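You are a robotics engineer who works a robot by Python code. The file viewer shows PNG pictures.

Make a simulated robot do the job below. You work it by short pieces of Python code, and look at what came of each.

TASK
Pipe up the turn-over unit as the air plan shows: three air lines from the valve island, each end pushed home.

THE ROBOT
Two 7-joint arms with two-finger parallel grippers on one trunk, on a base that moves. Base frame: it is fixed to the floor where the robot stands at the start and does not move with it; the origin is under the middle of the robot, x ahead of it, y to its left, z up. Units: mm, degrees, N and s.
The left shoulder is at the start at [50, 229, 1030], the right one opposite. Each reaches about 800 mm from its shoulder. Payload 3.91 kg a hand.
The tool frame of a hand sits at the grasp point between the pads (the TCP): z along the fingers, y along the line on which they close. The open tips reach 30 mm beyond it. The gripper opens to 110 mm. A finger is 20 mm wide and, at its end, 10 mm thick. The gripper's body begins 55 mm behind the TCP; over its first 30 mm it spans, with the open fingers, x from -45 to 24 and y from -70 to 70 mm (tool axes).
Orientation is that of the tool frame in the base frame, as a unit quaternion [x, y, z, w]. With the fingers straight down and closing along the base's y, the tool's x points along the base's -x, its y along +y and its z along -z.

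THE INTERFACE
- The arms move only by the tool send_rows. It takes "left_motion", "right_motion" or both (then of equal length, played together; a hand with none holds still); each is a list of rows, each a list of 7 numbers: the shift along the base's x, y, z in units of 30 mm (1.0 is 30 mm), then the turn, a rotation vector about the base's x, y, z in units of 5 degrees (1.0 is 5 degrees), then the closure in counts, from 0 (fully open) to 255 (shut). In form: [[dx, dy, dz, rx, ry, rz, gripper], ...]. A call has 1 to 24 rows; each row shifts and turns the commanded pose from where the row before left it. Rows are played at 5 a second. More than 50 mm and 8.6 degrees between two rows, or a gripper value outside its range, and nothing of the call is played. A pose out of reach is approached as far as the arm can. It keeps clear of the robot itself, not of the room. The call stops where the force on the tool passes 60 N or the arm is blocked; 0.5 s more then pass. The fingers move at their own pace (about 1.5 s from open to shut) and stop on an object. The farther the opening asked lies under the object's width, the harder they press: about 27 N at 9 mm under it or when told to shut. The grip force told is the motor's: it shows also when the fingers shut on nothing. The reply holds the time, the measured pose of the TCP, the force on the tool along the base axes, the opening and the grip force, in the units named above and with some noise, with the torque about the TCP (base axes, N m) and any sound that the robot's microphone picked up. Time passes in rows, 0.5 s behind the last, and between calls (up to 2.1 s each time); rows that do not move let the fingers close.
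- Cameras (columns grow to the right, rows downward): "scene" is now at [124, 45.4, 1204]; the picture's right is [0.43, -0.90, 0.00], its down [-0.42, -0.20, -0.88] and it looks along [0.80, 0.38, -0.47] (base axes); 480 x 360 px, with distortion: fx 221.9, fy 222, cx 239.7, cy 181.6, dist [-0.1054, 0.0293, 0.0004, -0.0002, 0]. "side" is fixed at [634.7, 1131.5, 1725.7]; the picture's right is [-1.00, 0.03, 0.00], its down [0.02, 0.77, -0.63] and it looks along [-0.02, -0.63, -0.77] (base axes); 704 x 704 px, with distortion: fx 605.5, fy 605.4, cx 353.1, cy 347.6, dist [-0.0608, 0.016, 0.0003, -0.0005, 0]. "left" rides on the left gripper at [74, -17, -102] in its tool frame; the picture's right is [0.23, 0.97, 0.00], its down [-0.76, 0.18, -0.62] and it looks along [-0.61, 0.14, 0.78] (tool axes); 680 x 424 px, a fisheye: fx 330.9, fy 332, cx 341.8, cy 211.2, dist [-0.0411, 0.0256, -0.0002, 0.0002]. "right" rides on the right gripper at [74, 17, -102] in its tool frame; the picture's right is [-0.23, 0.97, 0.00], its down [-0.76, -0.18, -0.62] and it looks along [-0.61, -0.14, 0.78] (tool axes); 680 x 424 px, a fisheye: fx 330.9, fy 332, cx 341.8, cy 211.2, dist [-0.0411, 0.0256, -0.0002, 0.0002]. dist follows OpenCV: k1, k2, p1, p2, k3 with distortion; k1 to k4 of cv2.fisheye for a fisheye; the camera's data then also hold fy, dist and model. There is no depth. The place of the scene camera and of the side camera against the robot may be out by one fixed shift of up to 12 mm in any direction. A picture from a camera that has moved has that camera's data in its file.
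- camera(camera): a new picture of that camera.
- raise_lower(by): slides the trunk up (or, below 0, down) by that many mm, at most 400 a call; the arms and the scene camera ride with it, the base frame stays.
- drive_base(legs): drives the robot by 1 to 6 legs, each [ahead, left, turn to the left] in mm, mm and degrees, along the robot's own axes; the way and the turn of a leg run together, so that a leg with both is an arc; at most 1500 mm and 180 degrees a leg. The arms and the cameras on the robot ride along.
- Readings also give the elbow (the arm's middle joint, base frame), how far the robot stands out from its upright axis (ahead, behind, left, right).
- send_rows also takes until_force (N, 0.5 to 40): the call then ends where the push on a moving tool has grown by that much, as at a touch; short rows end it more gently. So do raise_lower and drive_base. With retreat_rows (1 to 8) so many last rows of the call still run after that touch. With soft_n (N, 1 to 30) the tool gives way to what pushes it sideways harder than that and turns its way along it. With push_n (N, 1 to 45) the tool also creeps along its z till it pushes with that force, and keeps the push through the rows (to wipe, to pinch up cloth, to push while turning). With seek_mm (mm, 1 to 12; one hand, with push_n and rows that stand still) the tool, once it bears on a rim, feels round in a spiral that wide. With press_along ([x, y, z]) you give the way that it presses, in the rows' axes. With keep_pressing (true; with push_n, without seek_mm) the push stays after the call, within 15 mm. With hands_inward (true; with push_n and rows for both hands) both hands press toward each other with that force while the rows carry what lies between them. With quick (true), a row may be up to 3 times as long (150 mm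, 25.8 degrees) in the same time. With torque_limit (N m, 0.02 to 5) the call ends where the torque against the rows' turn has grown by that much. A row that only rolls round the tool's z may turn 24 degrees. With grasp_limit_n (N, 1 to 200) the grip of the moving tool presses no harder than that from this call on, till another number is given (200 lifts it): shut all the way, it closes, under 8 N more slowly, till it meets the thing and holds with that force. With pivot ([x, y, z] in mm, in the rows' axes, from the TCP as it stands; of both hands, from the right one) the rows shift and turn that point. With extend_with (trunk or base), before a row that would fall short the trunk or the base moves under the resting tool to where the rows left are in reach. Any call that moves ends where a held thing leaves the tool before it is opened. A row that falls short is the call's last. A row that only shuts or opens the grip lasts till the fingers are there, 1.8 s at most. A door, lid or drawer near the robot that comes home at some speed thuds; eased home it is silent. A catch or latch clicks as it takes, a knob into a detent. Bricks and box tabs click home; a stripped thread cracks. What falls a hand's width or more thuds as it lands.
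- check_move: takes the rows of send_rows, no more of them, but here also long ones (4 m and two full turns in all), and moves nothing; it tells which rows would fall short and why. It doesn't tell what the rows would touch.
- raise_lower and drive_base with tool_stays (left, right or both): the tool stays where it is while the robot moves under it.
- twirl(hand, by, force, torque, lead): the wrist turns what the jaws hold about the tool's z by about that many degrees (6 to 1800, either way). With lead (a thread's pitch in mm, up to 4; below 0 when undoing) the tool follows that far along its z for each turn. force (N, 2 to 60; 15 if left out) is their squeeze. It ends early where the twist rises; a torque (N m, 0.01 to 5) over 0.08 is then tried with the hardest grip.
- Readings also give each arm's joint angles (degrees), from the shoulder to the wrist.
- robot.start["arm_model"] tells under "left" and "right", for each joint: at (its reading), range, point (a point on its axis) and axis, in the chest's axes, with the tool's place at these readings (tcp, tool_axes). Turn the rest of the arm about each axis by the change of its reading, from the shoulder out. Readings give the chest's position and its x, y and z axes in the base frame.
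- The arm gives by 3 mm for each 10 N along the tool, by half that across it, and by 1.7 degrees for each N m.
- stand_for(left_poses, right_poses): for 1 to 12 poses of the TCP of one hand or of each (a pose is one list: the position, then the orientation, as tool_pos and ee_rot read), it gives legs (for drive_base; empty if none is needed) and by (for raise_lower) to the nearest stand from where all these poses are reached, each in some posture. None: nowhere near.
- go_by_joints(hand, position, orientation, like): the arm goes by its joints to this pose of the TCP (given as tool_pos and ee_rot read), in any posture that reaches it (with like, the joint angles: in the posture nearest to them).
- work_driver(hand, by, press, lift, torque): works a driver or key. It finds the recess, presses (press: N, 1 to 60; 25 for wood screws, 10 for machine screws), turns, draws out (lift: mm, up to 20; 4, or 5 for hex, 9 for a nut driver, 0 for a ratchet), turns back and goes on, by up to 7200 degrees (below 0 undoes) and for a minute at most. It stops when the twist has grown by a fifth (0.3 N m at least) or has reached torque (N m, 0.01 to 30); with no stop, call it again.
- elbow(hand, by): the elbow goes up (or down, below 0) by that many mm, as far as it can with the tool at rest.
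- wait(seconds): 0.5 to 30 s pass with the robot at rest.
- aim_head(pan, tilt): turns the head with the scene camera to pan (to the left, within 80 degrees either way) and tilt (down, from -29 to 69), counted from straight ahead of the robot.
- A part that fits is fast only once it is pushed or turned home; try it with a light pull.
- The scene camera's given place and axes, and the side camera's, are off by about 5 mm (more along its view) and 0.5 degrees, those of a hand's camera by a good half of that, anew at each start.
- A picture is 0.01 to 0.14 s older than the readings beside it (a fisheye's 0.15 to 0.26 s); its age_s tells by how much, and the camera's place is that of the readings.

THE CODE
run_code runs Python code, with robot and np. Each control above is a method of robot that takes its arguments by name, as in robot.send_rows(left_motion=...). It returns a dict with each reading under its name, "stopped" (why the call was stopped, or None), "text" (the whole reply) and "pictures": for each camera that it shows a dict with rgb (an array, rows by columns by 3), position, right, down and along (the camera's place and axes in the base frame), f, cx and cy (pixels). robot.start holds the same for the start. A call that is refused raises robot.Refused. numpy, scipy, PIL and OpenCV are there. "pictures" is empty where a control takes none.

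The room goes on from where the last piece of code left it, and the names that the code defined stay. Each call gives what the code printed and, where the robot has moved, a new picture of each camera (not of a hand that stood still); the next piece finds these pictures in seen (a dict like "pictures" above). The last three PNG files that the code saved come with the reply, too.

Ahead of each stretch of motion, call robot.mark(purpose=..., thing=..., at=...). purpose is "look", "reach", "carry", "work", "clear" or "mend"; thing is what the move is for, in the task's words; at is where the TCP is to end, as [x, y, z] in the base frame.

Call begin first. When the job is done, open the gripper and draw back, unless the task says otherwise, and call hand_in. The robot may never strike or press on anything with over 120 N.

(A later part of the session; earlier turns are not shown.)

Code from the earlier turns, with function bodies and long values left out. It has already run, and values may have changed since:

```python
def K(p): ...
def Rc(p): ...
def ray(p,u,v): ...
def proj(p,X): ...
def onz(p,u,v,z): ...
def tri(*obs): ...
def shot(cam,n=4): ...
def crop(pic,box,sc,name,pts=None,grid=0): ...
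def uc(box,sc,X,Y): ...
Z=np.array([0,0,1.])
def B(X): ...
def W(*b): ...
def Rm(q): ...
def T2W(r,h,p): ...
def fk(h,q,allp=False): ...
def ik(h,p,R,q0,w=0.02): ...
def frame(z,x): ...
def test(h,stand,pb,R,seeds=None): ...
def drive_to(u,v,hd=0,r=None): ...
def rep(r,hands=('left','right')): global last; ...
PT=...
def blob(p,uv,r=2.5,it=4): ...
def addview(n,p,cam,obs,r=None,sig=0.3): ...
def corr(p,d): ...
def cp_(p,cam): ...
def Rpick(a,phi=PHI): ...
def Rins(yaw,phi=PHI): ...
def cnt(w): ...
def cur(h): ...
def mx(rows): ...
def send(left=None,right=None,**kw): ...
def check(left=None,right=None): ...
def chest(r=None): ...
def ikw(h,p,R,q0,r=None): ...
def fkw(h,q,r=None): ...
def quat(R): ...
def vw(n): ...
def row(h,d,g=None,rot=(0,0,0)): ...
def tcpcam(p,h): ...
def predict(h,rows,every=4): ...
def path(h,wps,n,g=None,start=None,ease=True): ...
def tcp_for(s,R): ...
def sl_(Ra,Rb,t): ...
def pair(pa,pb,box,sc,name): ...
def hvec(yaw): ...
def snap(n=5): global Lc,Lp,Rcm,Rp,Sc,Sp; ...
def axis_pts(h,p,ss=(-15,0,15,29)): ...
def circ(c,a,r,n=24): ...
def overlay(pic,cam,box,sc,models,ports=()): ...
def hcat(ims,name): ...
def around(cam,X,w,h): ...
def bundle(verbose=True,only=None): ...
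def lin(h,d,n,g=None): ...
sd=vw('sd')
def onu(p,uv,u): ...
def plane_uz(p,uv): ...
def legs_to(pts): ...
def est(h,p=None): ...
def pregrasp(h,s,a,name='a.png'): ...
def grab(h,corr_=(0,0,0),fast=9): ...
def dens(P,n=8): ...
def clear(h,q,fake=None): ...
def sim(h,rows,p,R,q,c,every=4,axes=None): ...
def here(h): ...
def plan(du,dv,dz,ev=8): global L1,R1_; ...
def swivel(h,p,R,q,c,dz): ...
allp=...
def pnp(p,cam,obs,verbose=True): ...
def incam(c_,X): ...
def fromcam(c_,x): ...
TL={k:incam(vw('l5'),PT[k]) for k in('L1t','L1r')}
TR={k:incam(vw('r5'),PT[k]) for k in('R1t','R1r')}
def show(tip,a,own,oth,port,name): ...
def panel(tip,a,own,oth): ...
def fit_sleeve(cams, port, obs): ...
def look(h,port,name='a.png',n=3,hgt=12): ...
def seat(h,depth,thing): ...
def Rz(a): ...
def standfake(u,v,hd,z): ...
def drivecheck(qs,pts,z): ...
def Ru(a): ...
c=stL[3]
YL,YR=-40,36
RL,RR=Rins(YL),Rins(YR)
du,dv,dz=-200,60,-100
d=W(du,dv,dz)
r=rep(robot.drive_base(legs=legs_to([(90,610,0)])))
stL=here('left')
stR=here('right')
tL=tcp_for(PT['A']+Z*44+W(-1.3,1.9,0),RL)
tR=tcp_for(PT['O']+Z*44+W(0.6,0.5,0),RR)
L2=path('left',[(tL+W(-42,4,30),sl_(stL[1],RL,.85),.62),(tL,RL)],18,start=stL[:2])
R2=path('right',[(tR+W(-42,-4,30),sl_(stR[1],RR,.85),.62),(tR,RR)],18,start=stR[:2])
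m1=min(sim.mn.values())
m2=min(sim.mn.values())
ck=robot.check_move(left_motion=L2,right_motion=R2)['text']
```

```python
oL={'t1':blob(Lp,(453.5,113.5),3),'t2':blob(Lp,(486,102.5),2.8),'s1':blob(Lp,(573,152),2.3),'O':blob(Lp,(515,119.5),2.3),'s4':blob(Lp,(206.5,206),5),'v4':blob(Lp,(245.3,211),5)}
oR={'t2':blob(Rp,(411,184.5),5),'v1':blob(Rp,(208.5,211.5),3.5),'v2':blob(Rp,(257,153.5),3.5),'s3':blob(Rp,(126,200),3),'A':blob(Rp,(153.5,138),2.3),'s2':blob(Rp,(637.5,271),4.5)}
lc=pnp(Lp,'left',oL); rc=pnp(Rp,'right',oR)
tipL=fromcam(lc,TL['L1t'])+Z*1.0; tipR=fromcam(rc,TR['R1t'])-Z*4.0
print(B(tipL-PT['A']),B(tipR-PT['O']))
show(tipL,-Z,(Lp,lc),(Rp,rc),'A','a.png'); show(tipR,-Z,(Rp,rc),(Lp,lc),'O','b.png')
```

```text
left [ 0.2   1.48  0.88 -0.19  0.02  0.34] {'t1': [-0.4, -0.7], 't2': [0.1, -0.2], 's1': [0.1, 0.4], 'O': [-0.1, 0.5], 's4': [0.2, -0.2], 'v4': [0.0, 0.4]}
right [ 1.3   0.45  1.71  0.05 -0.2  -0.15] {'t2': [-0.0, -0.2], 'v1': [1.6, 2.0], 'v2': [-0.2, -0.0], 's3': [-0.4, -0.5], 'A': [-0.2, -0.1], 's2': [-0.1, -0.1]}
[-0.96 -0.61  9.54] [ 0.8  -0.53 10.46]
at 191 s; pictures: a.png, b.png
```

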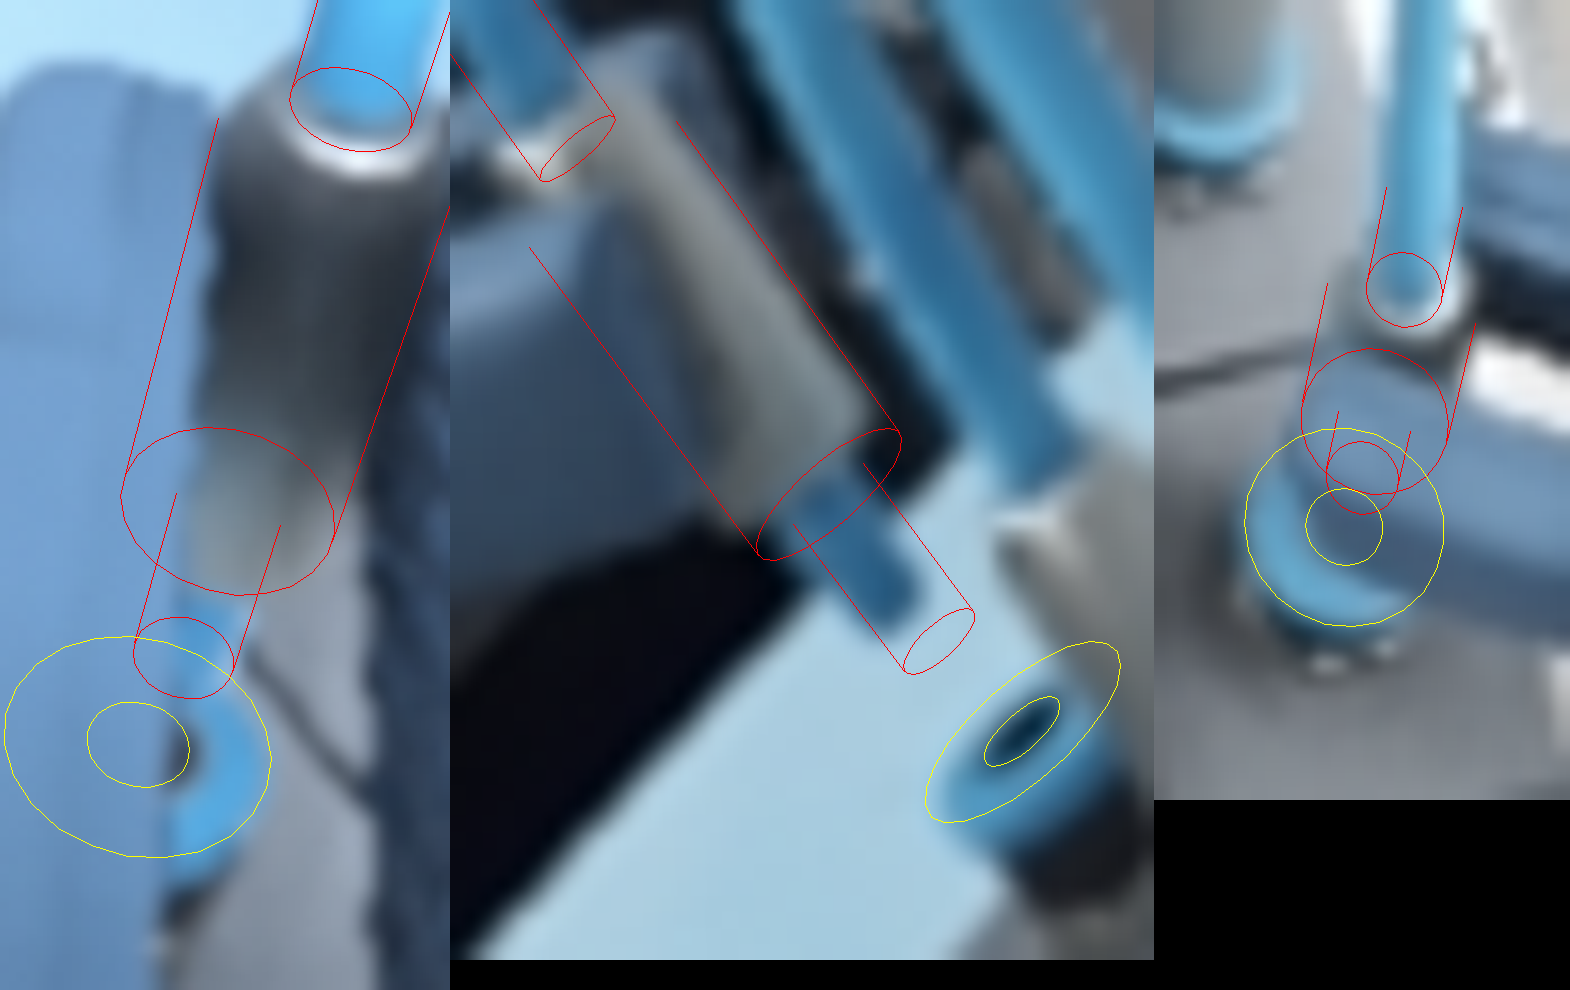

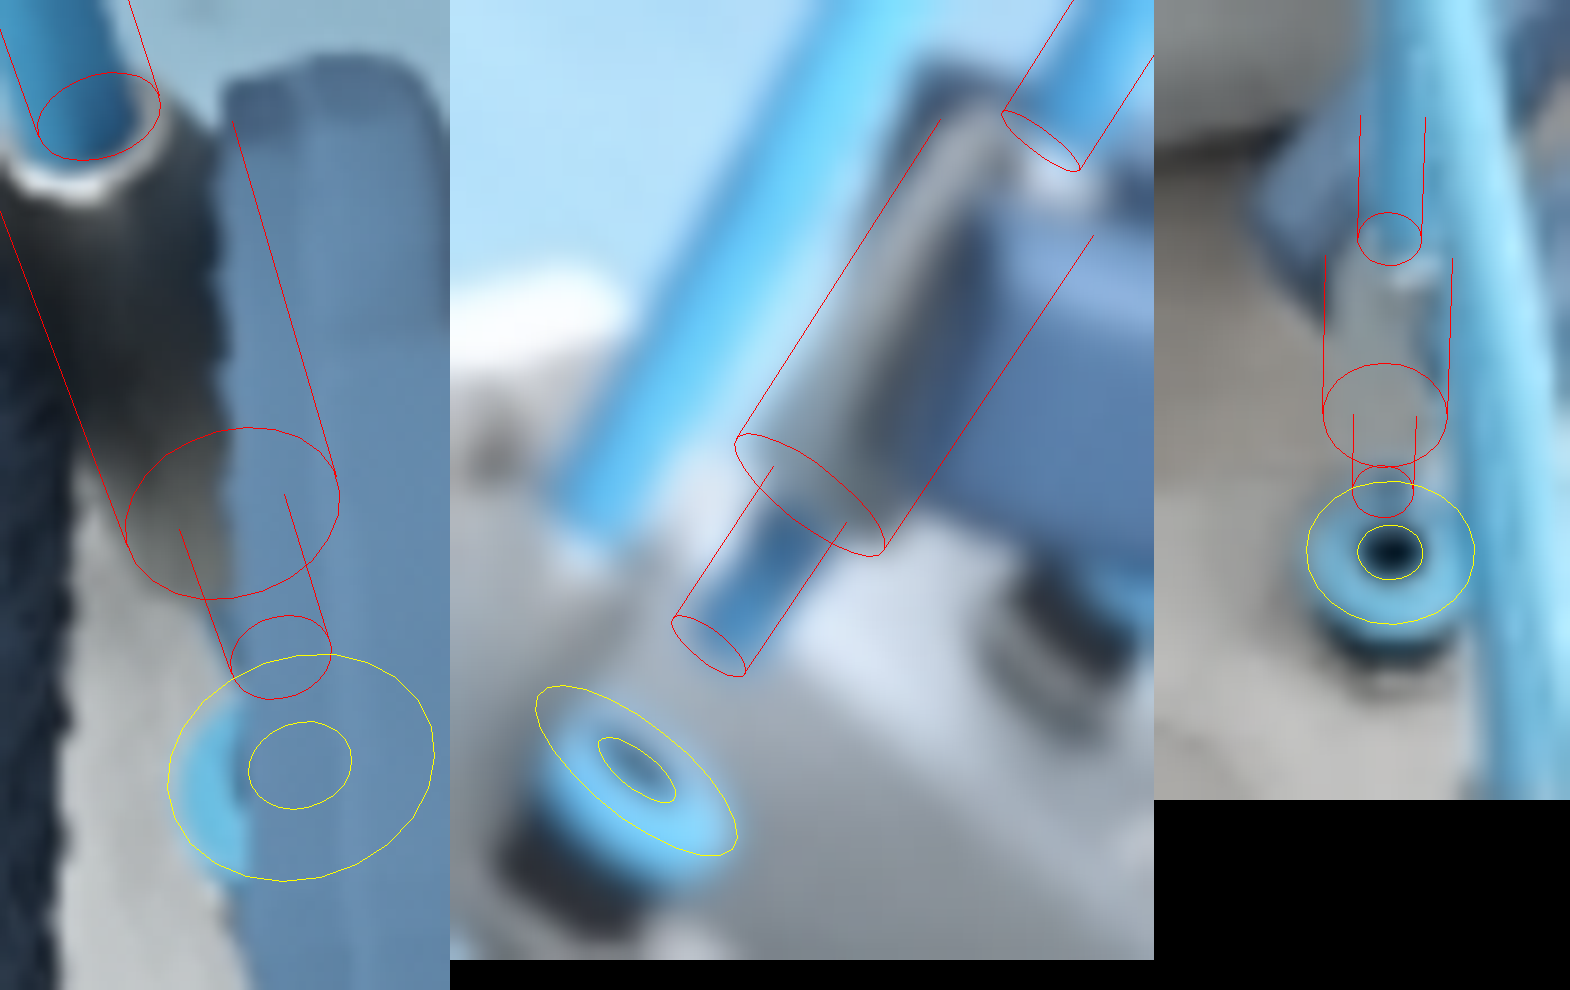

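```python
f1,f2,f3=panel(tipL,-Z,lc,rc)
tL_,aL_=fit_sleeve([lc,rc,sd],'A',[(0,'r',f1(361,94),.4),(0,'t',f1(190,648),.7),(0,'p',f1(145,754)),(1,'r',f2(545,103),.5),(1,'t',f2(898,607),.4),(1,'p',f2(1024,731)),(2,'r',f3(1413,278),.4)])
f1,f2,f3=panel(tipR,-Z,rc,lc)
tR_,aR_=fit_sleeve([rc,lc,sd],'O',[(0,'r',f1(85,127),.4),(0,'t',f1(275,662),1.2),(0,'p',f1(307,768)),(1,'r',f2(1058,133),.5),(1,'t',f2(726,648),.4),(1,'p',f2(641,768)),(2,'r',f3(1402,245),.6),(2,'t',f3(1392,495),.9),(2,'p',f3(1391,552))])
```

```text
A tip-port [-1.49  0.6  12.48] +- [0.31 0.37 0.25] lean (top toward u,v) deg [-0.19 -0.15] res [ 0.3 -1.6 -0.4  0.4 -0.5  2.1  1.   0.9  1.   1.6 -0.1 -0.1]
O tip-port [-0.06 -0.25 10.9 ] +- [0.37 0.53 0.27] lean (top toward u,v) deg [-0.24  0.13] res [ 0.  -0.5 -0.1  0.3  0.1  1.5 -0.3  0.1 -0.  -0.8  0.  -0.4 -0.1  0. ]
at 191 s; pictures: none, as the robot has not moved
```

```python
robot.mark(purpose='work',thing='third air line into valve port A',at=(cur('left')[0]-Z*26).tolist())
zL0=est('left')[0]; zR0=est('right')[0]
dL=W(1.4,-0.5,-9.5); dR=PT['O']+Z*3-tR_
L=lin('left',dL,3)+[row('left',-Z*1.2)]*14; Rr=lin('right',dR,3)+[row('right',[0,0,0])]*14
r=send(L,Rr,until_force=8)
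look('left','A'); look('right','O','b.png'); print('moved',B(est('left')[0]-zL0),B(est('right')[0]-zR0))
```

```text
t 195.5 stopped stopped in row 17 (left hand): the force on the tool changed by as much as was asked; the commanded pose now lies on the row's line, as far along as the tool got base [ 95.23 608.2 ] -0.1 chest [  91.17  607.29 1149.4 ]
  left tcp [696.01 751.9  939.1 ] F [ 0.21 -0.45  2.  ] M [-0.06 -0.05 -0.02] w 10.4 26.4 elbow [ 325. 1056. 1028.] q [  54.   49.  -70.   94. -129.    8.   16.]
  right tcp [695.48 470.71 951.3 ] F [ 0.18  0.88 -0.2 ] M [ 0.01 -0.    0.  ] w 10.6 27.5 elbow [ 322.  163. 1012.] q [  51.   47.  -64.   97. -146.   16.   32.]
  > left joints allow a turn about the tool's z of: [230.0, -230.0]
  > right joints allow a turn about the tool's z of: [220.0, -230.0]
  > stops so far: 2
  > stopped in row 17 (left hand): the force on the tool changed by as much as was asked; the commanded pose now lies on the row's line, as far along as the tool got
moved [  0.62  -0.05 -21.99] [-0.86 -0.24 -8.  ]
at 195 s; pictures: scene, right, left, side, a.png, b.png
```

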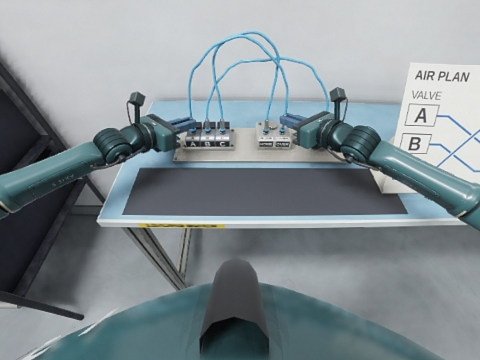

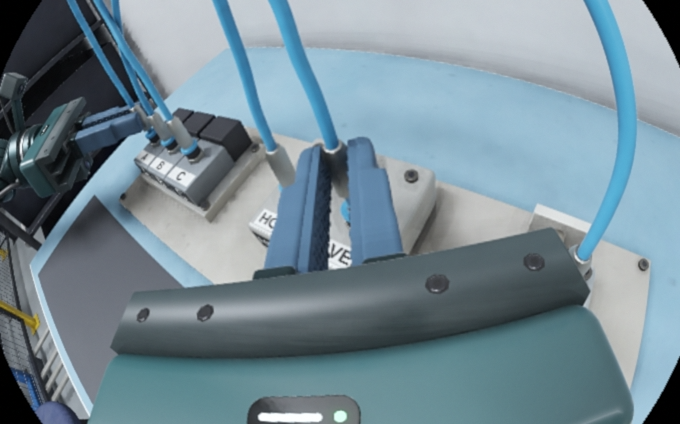

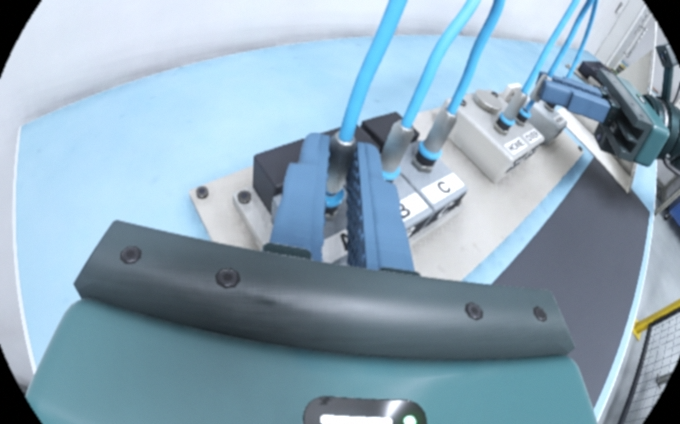

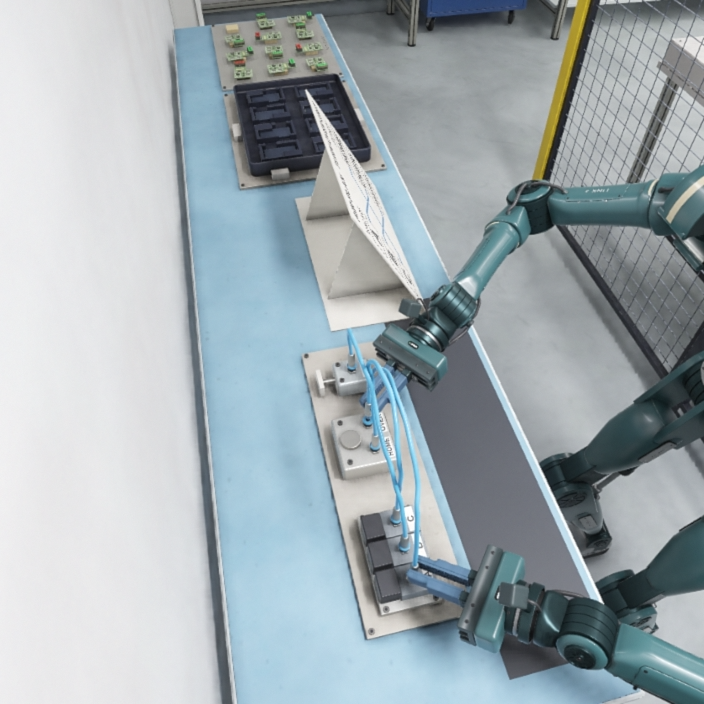

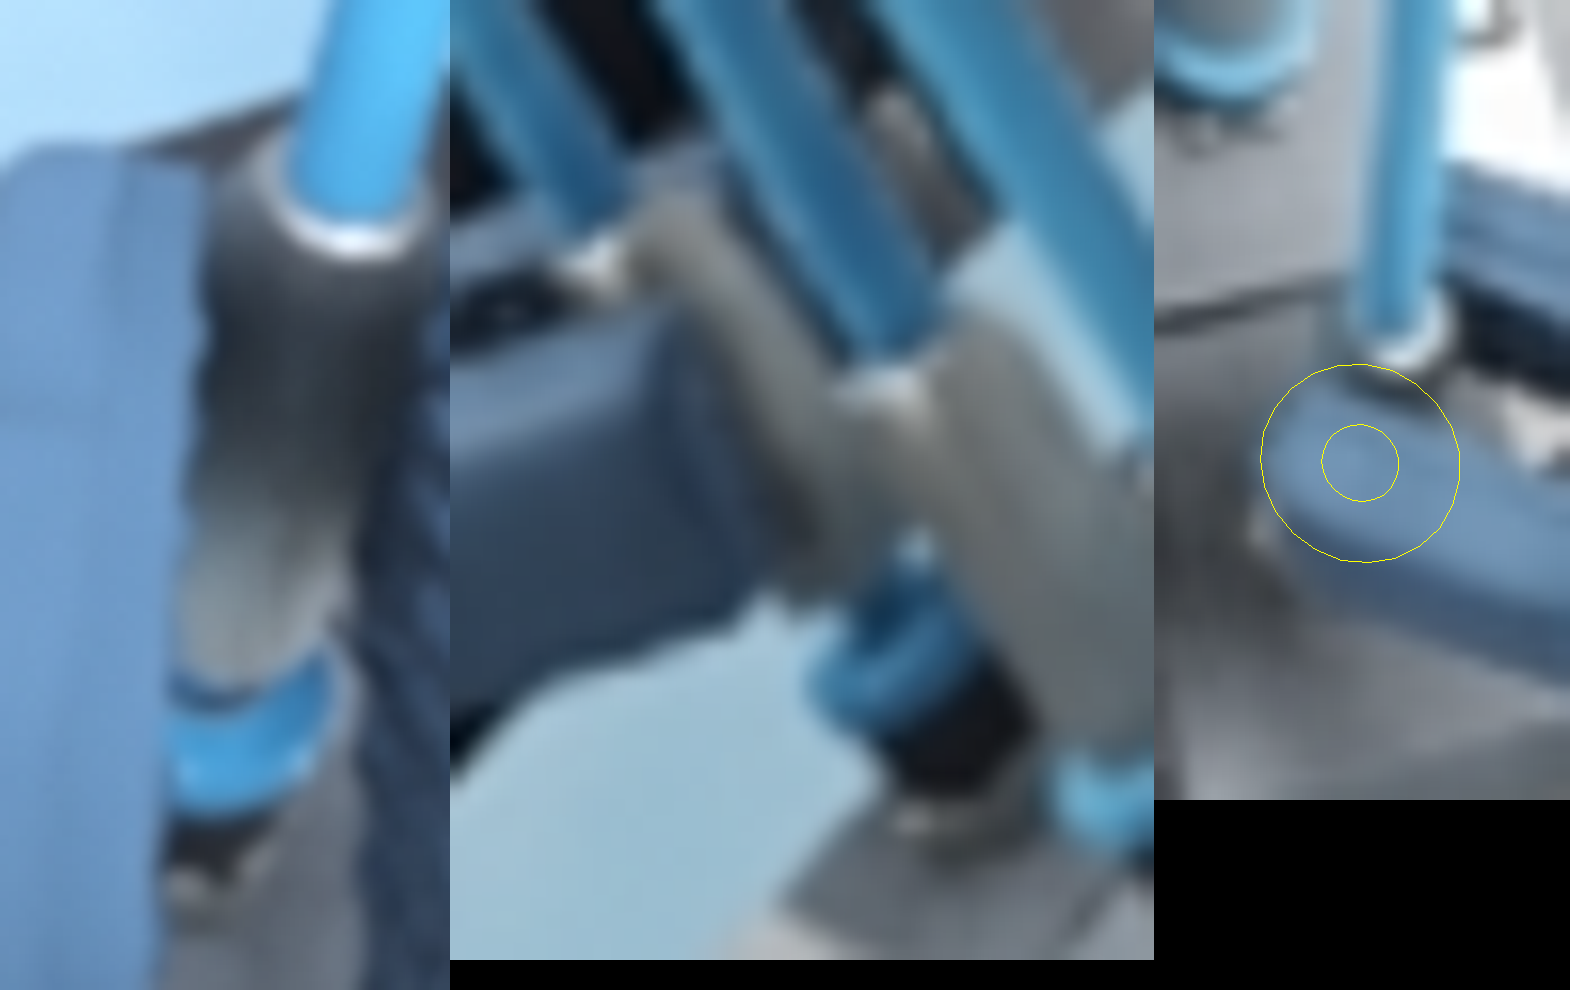

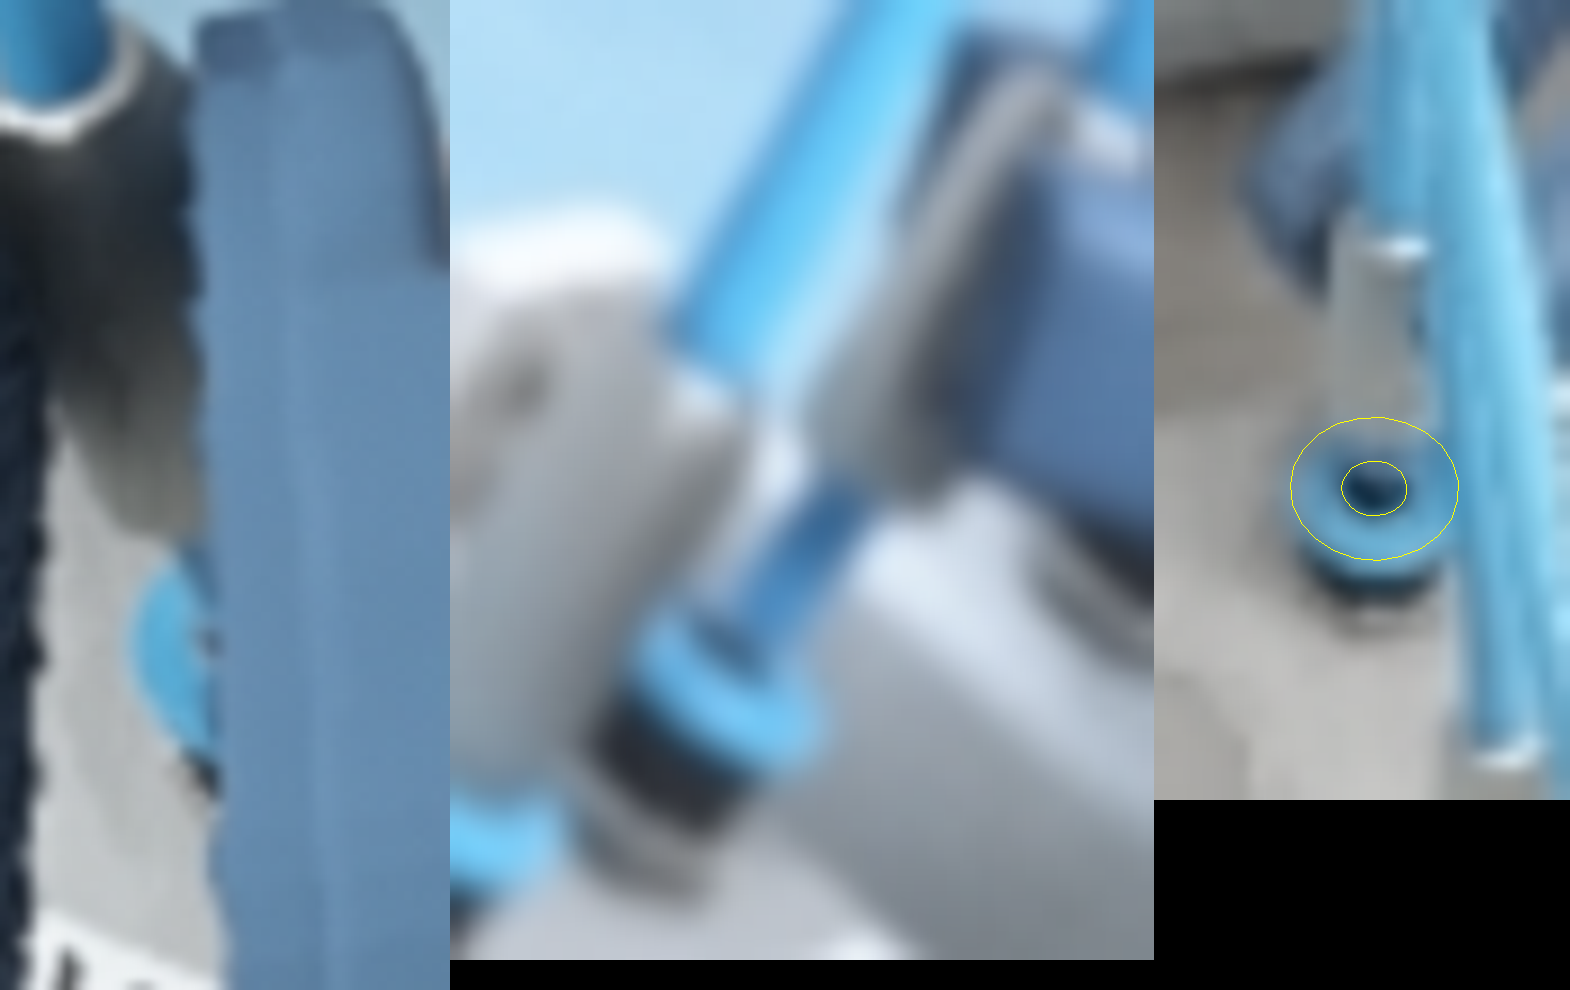

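```python
ok=seat('left',18.5,'third air line, valve end'); print(ok)
look('left','A'); look('right','O','b.png')
```

```text
t 198.4 stopped None base [ 95.25 608.3 ] -0.1 chest [  89.71  606.15 1149.3 ]
  left tcp [694.86 752.74 932.6 ] F [-1.64  2.48 19.5 ] M [-0.3  -0.28 -0.02] w 10.4 26.6 elbow [ 322. 1053. 1020.] q [  53.   48.  -70.   92. -130.    6.   15.]
  > left joints allow a turn about the tool's z of: [220.0, -230.0]
  > heard: snap
  > stops so far: 2
t 199.9 stopped None base [ 95.23 608.2 ] -0.1 chest [  90.8   607.98 1149.9 ]
  left tcp [697.5  750.68 933.7 ] F [  1.13  -1.45 -10.6 ] M [ 0.16  0.16 -0.01] w 10.4 26.6 elbow [ 323. 1055. 1030.] q [  55.   48.  -70.   94. -128.   10.   15.]
  > left_mean force: [0.87, -0.64, -8.58]
  > right_mean force: [0.71, -0.3, -0.24]
  > left joints allow a turn about the tool's z of: [230.0, -230.0]
  > stops so far: 2
t 201.0 stopped None base [ 95.25 608.3 ] -0.1 chest [  91.19  607.9  1149.3 ]
  left tcp [696.03 749.96 932.7 ] F [-0.49 -0.41  0.1 ] M [0.   0.01 0.01] w 25.6 0.0 elbow [ 323. 1054. 1024.] q [  53.   48.  -70.   93. -129.    8.   15.]
  > left joints allow a turn about the tool's z of: [230.0, -230.0]
  > stops so far: 2
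True
at 201 s; pictures: scene, left, side, a.png, b.png
```

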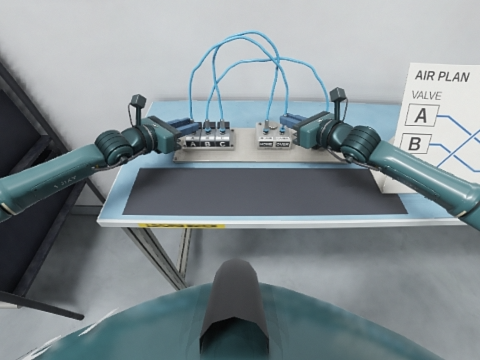

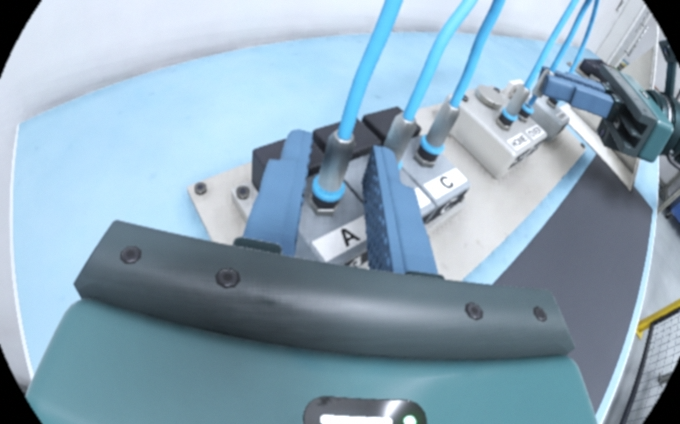

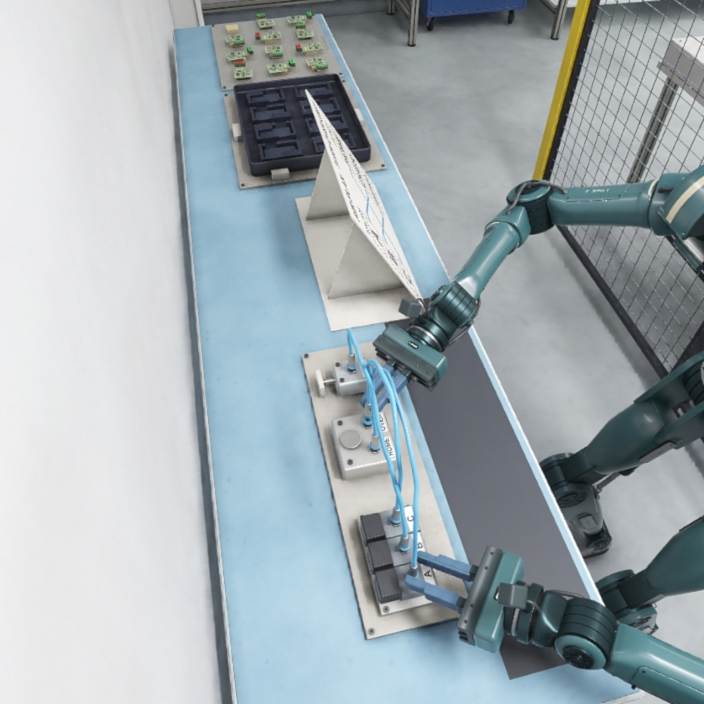

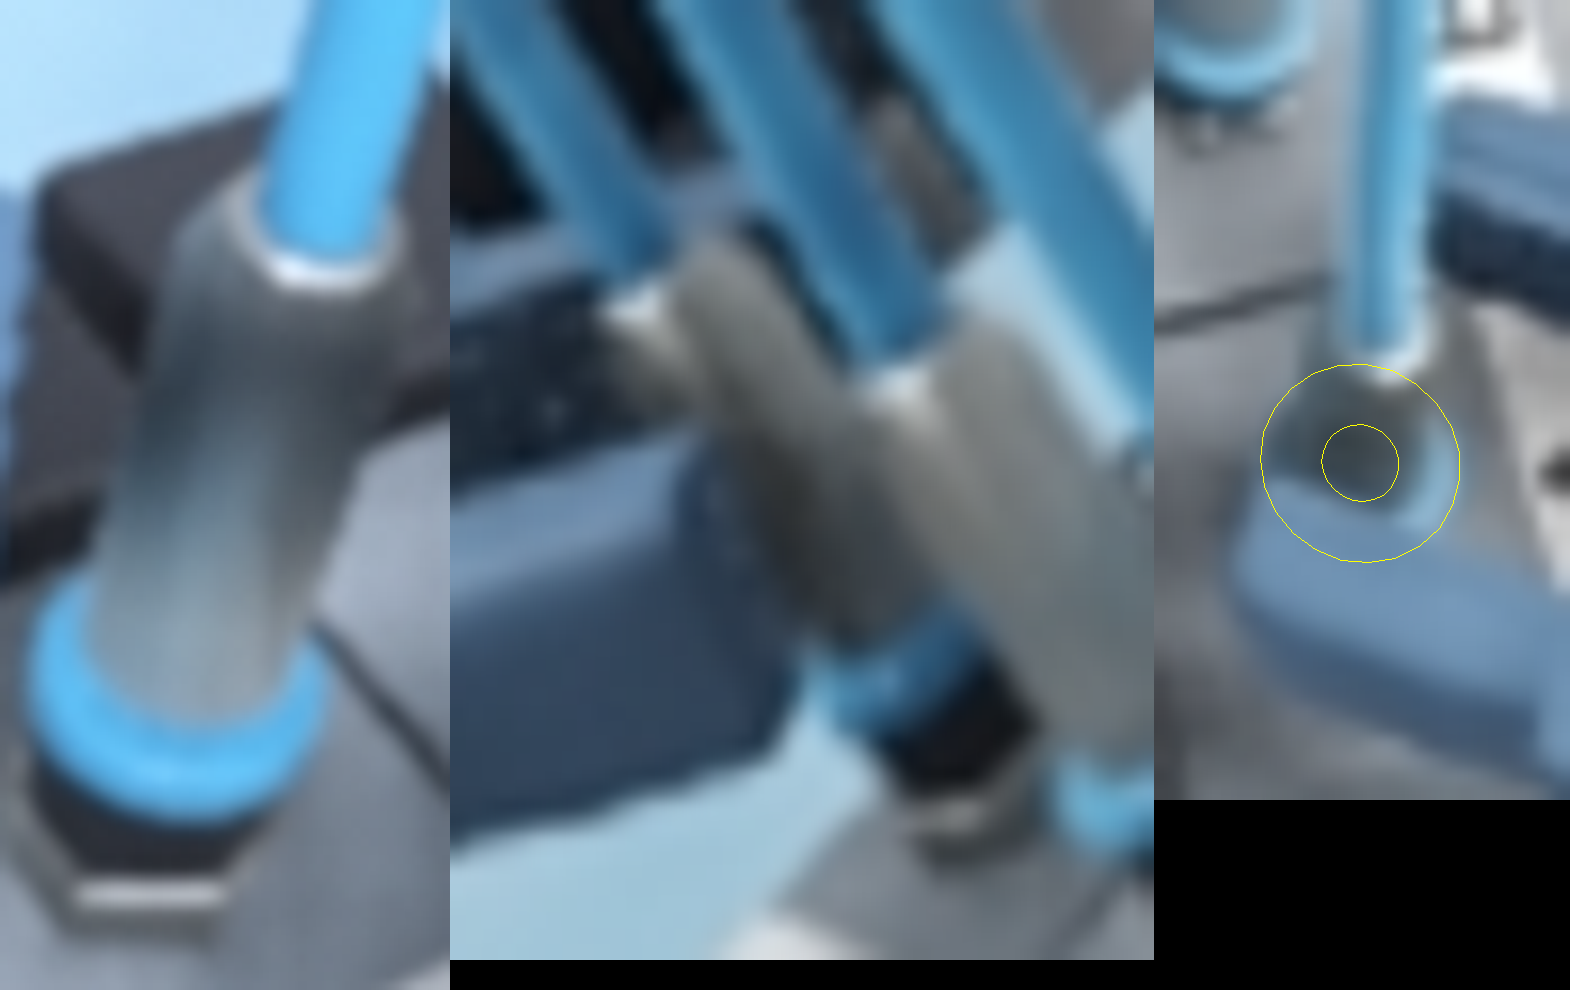

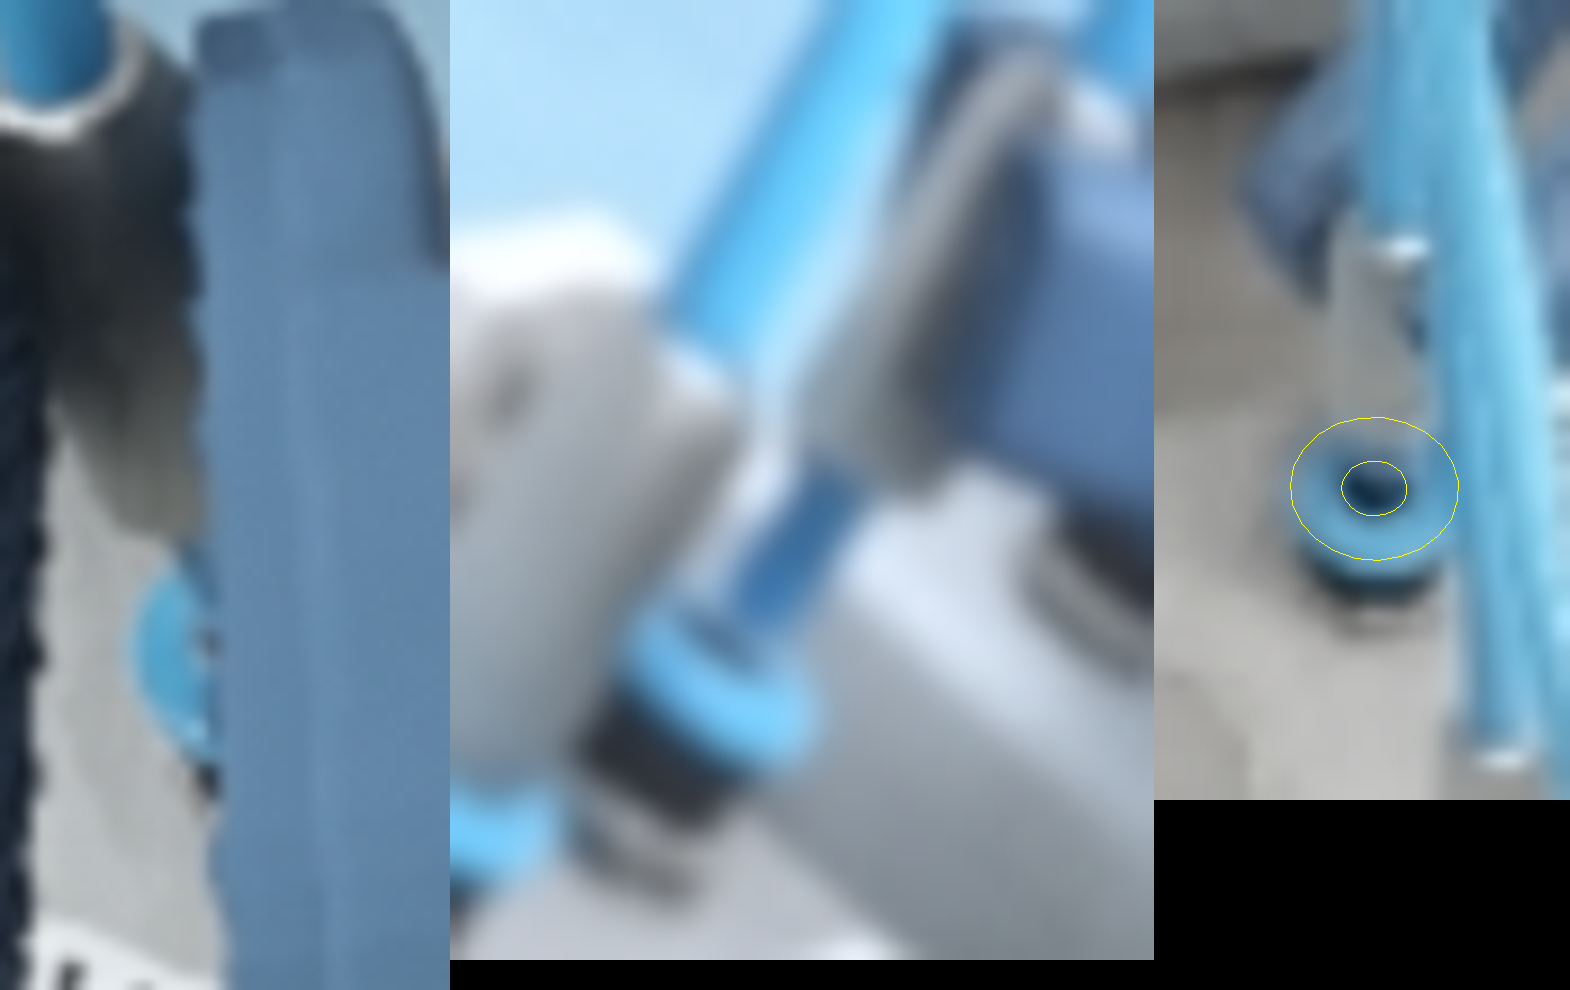

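```python
import inspect
for h in ('left','right'):
    print(h, B(cur(h)[0]).round(1), B(est(h)[0]).round(1))
print({k:v for k,v in last.items() if k not in ('pictures','text')})
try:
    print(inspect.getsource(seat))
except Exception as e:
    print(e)
print(YL,YR, PT)
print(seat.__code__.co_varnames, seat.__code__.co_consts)
```

```text
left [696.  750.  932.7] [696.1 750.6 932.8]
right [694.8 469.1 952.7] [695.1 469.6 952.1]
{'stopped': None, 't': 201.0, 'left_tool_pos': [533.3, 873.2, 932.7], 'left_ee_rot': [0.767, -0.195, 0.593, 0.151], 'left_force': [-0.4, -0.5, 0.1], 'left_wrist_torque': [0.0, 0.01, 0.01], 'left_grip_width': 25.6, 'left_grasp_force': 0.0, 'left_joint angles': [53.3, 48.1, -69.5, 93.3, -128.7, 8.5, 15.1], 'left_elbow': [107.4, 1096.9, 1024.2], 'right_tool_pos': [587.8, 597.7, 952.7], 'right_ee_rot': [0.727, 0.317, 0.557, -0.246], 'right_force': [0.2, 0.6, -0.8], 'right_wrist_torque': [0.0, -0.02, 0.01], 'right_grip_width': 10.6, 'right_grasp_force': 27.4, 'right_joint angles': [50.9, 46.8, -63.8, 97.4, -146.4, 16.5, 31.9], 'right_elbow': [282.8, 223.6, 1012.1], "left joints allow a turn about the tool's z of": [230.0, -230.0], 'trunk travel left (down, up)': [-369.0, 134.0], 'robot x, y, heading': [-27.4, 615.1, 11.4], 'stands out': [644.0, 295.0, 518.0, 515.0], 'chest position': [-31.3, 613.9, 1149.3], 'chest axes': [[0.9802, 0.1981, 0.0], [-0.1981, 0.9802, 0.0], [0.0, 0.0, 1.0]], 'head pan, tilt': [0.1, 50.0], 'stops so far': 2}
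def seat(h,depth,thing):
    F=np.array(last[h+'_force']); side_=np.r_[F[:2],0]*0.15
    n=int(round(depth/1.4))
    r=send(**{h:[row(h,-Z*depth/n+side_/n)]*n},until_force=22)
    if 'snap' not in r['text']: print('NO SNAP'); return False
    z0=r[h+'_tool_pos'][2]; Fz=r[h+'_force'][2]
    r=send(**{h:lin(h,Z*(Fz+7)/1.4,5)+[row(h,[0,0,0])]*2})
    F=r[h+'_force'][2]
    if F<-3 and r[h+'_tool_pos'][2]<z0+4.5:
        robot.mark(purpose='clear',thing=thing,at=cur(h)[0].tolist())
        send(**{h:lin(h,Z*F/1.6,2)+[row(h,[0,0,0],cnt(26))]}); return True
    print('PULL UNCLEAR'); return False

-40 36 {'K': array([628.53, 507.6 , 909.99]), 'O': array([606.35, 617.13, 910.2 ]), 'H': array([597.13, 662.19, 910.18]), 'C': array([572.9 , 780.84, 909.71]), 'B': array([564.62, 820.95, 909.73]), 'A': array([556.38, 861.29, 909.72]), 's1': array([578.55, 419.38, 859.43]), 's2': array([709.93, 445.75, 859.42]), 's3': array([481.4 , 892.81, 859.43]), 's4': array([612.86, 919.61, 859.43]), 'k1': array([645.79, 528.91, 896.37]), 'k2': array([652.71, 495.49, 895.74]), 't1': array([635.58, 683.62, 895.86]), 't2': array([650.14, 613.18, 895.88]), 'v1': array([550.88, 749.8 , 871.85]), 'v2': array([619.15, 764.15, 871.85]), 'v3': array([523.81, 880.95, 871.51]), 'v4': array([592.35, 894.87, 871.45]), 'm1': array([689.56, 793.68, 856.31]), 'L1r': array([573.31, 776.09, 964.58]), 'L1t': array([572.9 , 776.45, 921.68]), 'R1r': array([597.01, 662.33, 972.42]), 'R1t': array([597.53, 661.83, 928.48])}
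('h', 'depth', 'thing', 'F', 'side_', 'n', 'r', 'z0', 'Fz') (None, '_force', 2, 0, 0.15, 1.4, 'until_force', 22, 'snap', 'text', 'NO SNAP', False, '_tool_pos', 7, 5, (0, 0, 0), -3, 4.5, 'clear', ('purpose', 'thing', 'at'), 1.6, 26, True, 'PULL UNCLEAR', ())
at 201 s; pictures: none, as the robot has not moved
```

```python
robot.mark(purpose='work',thing='third air line into port OVER',at=(cur('right')[0]-Z*17).tolist())
zR0=est('right')[0]
r=send(right=[row('right',W(0.3,0,-1.2))]+[row('right',-Z*1.2)]*13,until_force=8)
dz=(est('right')[0]-zR0)[2]
print('dz',dz)
if dz<-8: 
    ok=seat('right',19-max(0,r['right_force'][2]-1.5)/1.4,'third air line, OVER end'); print(ok)
look('right','O','o3.png') if False else None
```

```text
t 204.7 stopped stopped in row 14 (right hand): the force on the tool changed by as much as was asked; the commanded pose now lies on the row's line, as far along as the tool got base [ 95.25 608.3 ] -0.1 chest [  91.93  606.52 1147.9 ]
  right tcp [696.32 469.82 939.7 ] F [0.49 0.41 0.8 ] M [ 0.02 -0.04 -0.01] w 10.6 26.5 elbow [ 315.  169. 1003.] q [  48.   46.  -61.   96. -145.   15.   28.]
  > right joints allow a turn about the tool's z of: [220.0, -220.0]
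  > stops so far: 2
  > stopped in row 14 (right hand): the force on the tool changed by as much as was asked; the commanded pose now lies on the row's line, as far along as the tool got
dz -12.297276886548957
t 207.6 stopped None base [ 95.23 608.2 ] -0.1 chest [  89.48  607.53 1149.6 ]
  right tcp [695.23 470.45 933.6 ] F [-1.01 -2.45 16.8 ] M [ 0.19 -0.26 -0.03] w 10.6 27.4 elbow [312. 174. 990.] q [  44.   44.  -58.   95. -144.   14.   23.]
  > right joints allow a turn about the tool's z of: [220.0, -220.0]
  > heard: snap
  > stops so far: 2
t 209.1 stopped None base [ 95.25 608.3 ] -0.1 chest [  92.21  606.36 1149.3 ]
  right tcp [696.64 469.86 935.5 ] F [ 3.81  1.17 -4.1 ] M [-0.01 -0.08 -0.02] w 10.6 27.3 elbow [314. 171. 995.] q [  46.   44.  -58.   96. -142.   17.   23.]
  > left_mean force: [0.56, -0.01, 0.02]
  > right_mean force: [2.57, 1.71, -3.54]
  > right joints allow a turn about the tool's z of: [220.0, -220.0]
  > stops so far: 2
t 210.0 stopped None base [ 95.13 608.22] -0.1 chest [  90.51  608.54 1148.6 ]
  right tcp [695.83 470.43 934.7 ] F [-0.29  0.06  0.2 ] M [-0.    0.03  0.  ] w 25.4 0.1 elbow [316. 173. 994.] q [  45.   44.  -58.   96. -142.   17.   23.]
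  > right joints allow a turn about the tool's z of: [220.0, -220.0]
  > stops so far: 2
True
at 210 s; pictures: scene, right, side
```

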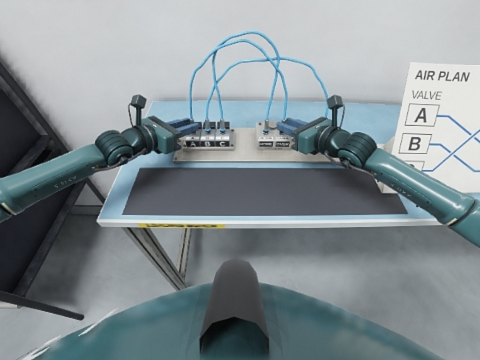

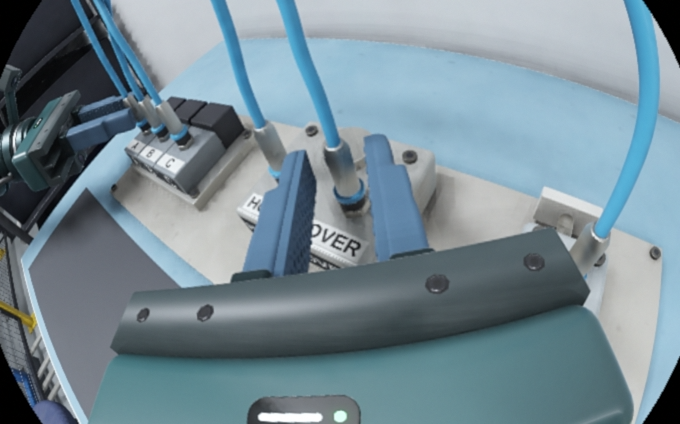

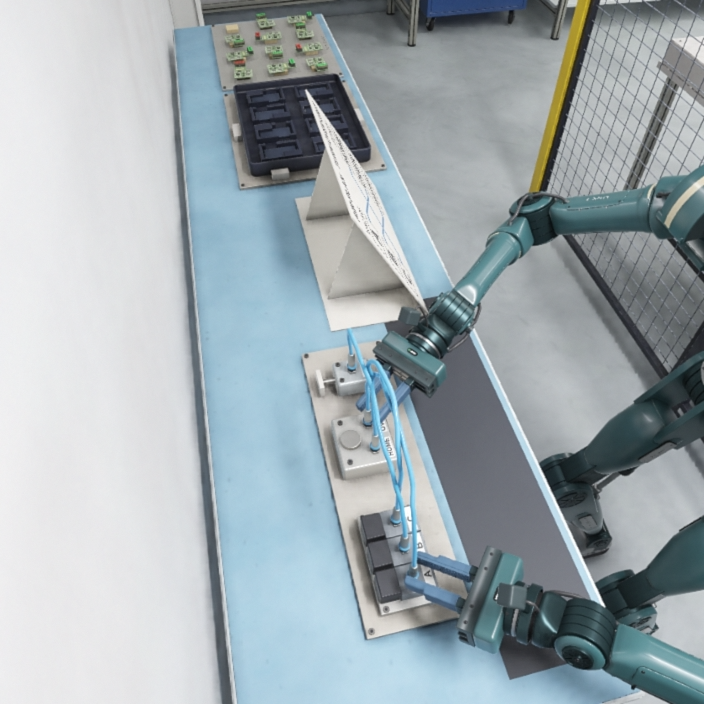

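```python
from PIL import Image
im=Image.fromarray(seen['right']['rgb']).crop((220,90,440,270)).resize((1100,900),Image.LANCZOS); im.save('o_zoom.png')
```

```text
at 210 s; pictures: o_zoom.png
```

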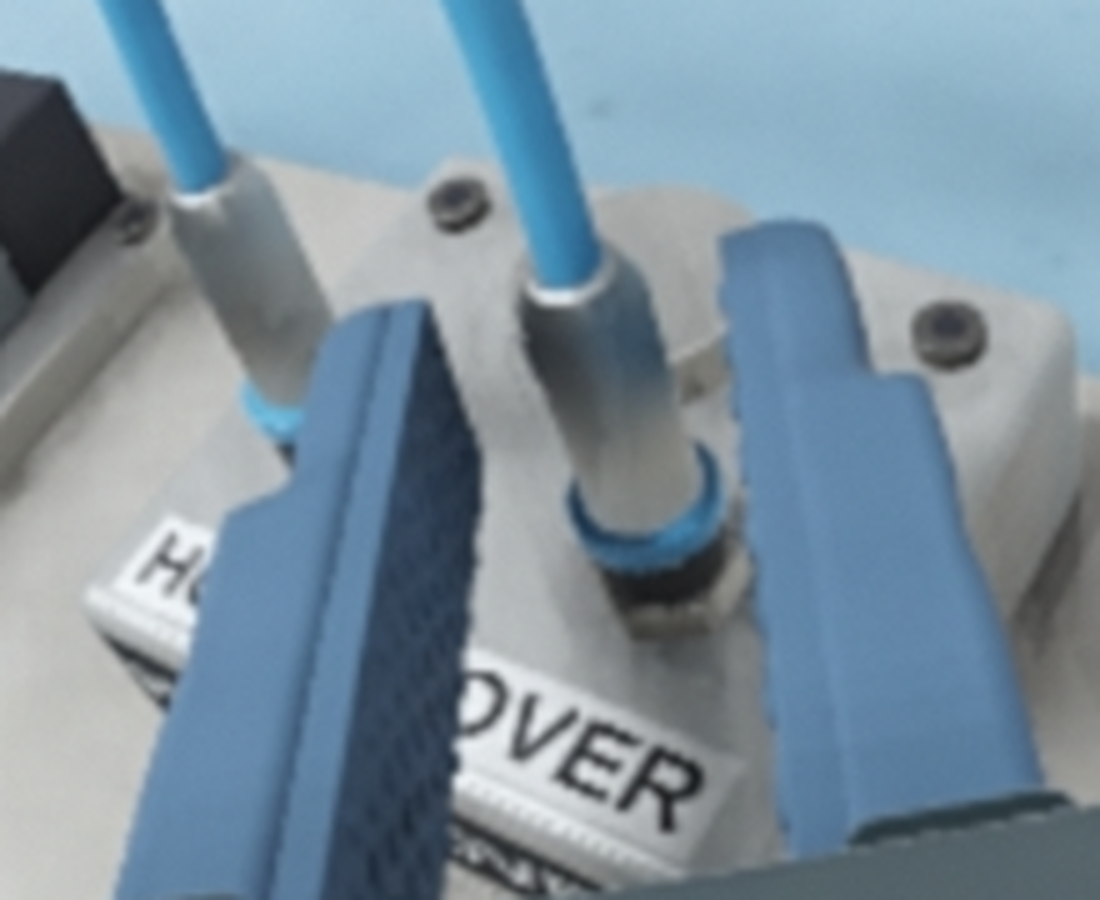

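```python
pl,Rl=cur('left'); pr,Rr=cur('right')
print(Rl[:,2],Rr[:,2])
endL=W(590,815,1005); endR=W(590,440,1010)
n=14
rl=path('left',[(pl-hvec(YL)*45+Z*14,None,0.38),(endL,None,1)],n)
rr=path('right',[(pr-hvec(YR)*45+Z*14,None,0.38),(endR,None,1)],n)
for rows in (rl,rr):
    for i in range(n):
        rows[i][6]=cnt(26) if i<7 else 0
print(np.round(np.cumsum(np.array(rl)[:,:3]*30,0),0))
sim('left',rl,*here('left'),every=3); sim('right',rr,*here('right'),every=3)
c=robot.check_move(left_motion=rl,right_motion=rr); print(c['text'])
```

```text
[ 0.85 -0.46 -0.26] [ 0.65  0.71 -0.26]
[[  -4.    3.    1.]
 [ -10.    6.    2.]
 [ -17.   10.    4.]
 [ -25.   15.    7.]
 [ -33.   19.   11.]
 [ -43.   23.   16.]
 [ -53.   27.   21.]
 [ -64.   30.   28.]
 [ -74.   33.   36.]
 [ -85.   35.   44.]
 [ -94.   38.   53.]
 [-103.   39.   60.]
 [-111.   40.   67.]
 [-116.   41.   73.]]
left 3 tcp [682. 765. 936.] elbow [ 308. 1069. 1027.] [  52.   52.  -69.   97. -129.    8.   16.] 0.0 {'arch1': 145, 'sign': 515, 'arch2': 118}
left 6 tcp [658. 783. 947.] elbow [ 286. 1088. 1036.] [  50.   57.  -66.  103. -129.    9.   17.] 0.0 {'arch1': 172, 'sign': 532, 'arch2': 148}
left 9 tcp [630. 799. 968.] elbow [ 259. 1107. 1051.] [  47.   64.  -63.  110. -130.   10.   19.] 0.0 {'arch1': 200, 'sign': 550, 'arch2': 182}
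left 12 tcp [603. 810. 992.] elbow [ 235. 1123. 1070.] [  45.   70.  -59.  118. -130.   11.   23.] 0.0 {'arch1': 224, 'sign': 566, 'arch2': 214}
left 14 tcp [ 590.  815. 1005.] elbow [ 223. 1129. 1080.] [  45.   73.  -58.  121. -130.   12.   24.] 0.0 {'arch1': 234, 'sign': 574, 'arch2': 229}
  min {'arch1': 131, 'sign': 505, 'arch2': 104}
right 3 tcp [680. 455. 939.] elbow [299. 158. 999.] [  44.   49.  -57.  100. -142.   16.   24.] 0.0 {'arch1': 116, 'sign': 80, 'arch2': 47}
right 6 tcp [656. 443. 950.] elbow [ 278.  141. 1004.] [  40.   53.  -54.  106. -143.   18.   26.] 0.0 {'arch1': 141, 'sign': 74, 'arch2': 72}
right 9 tcp [628. 441. 971.] elbow [ 260.  128. 1010.] [  37.   57.  -50.  114. -146.   21.   30.] 0.0 {'arch1': 161, 'sign': 89, 'arch2': 102}
right 12 tcp [602. 440. 997.] elbow [ 246.  116. 1022.] [  35.   61.  -46.  122. -146.   25.   34.] 0.0 {'arch1': 180, 'sign': 109, 'arch2': 130}
right 14 tcp [ 590.  440. 1010.] elbow [ 240.  111. 1029.] [  35.   63.  -45.  125. -146.   27.   35.] 0.0 {'arch1': 188, 'sign': 119, 'arch2': 143}
  min {'arch1': 100, 'sign': 73, 'arch2': 39}
every row is in reach
at 210 s; pictures: scene, side
```

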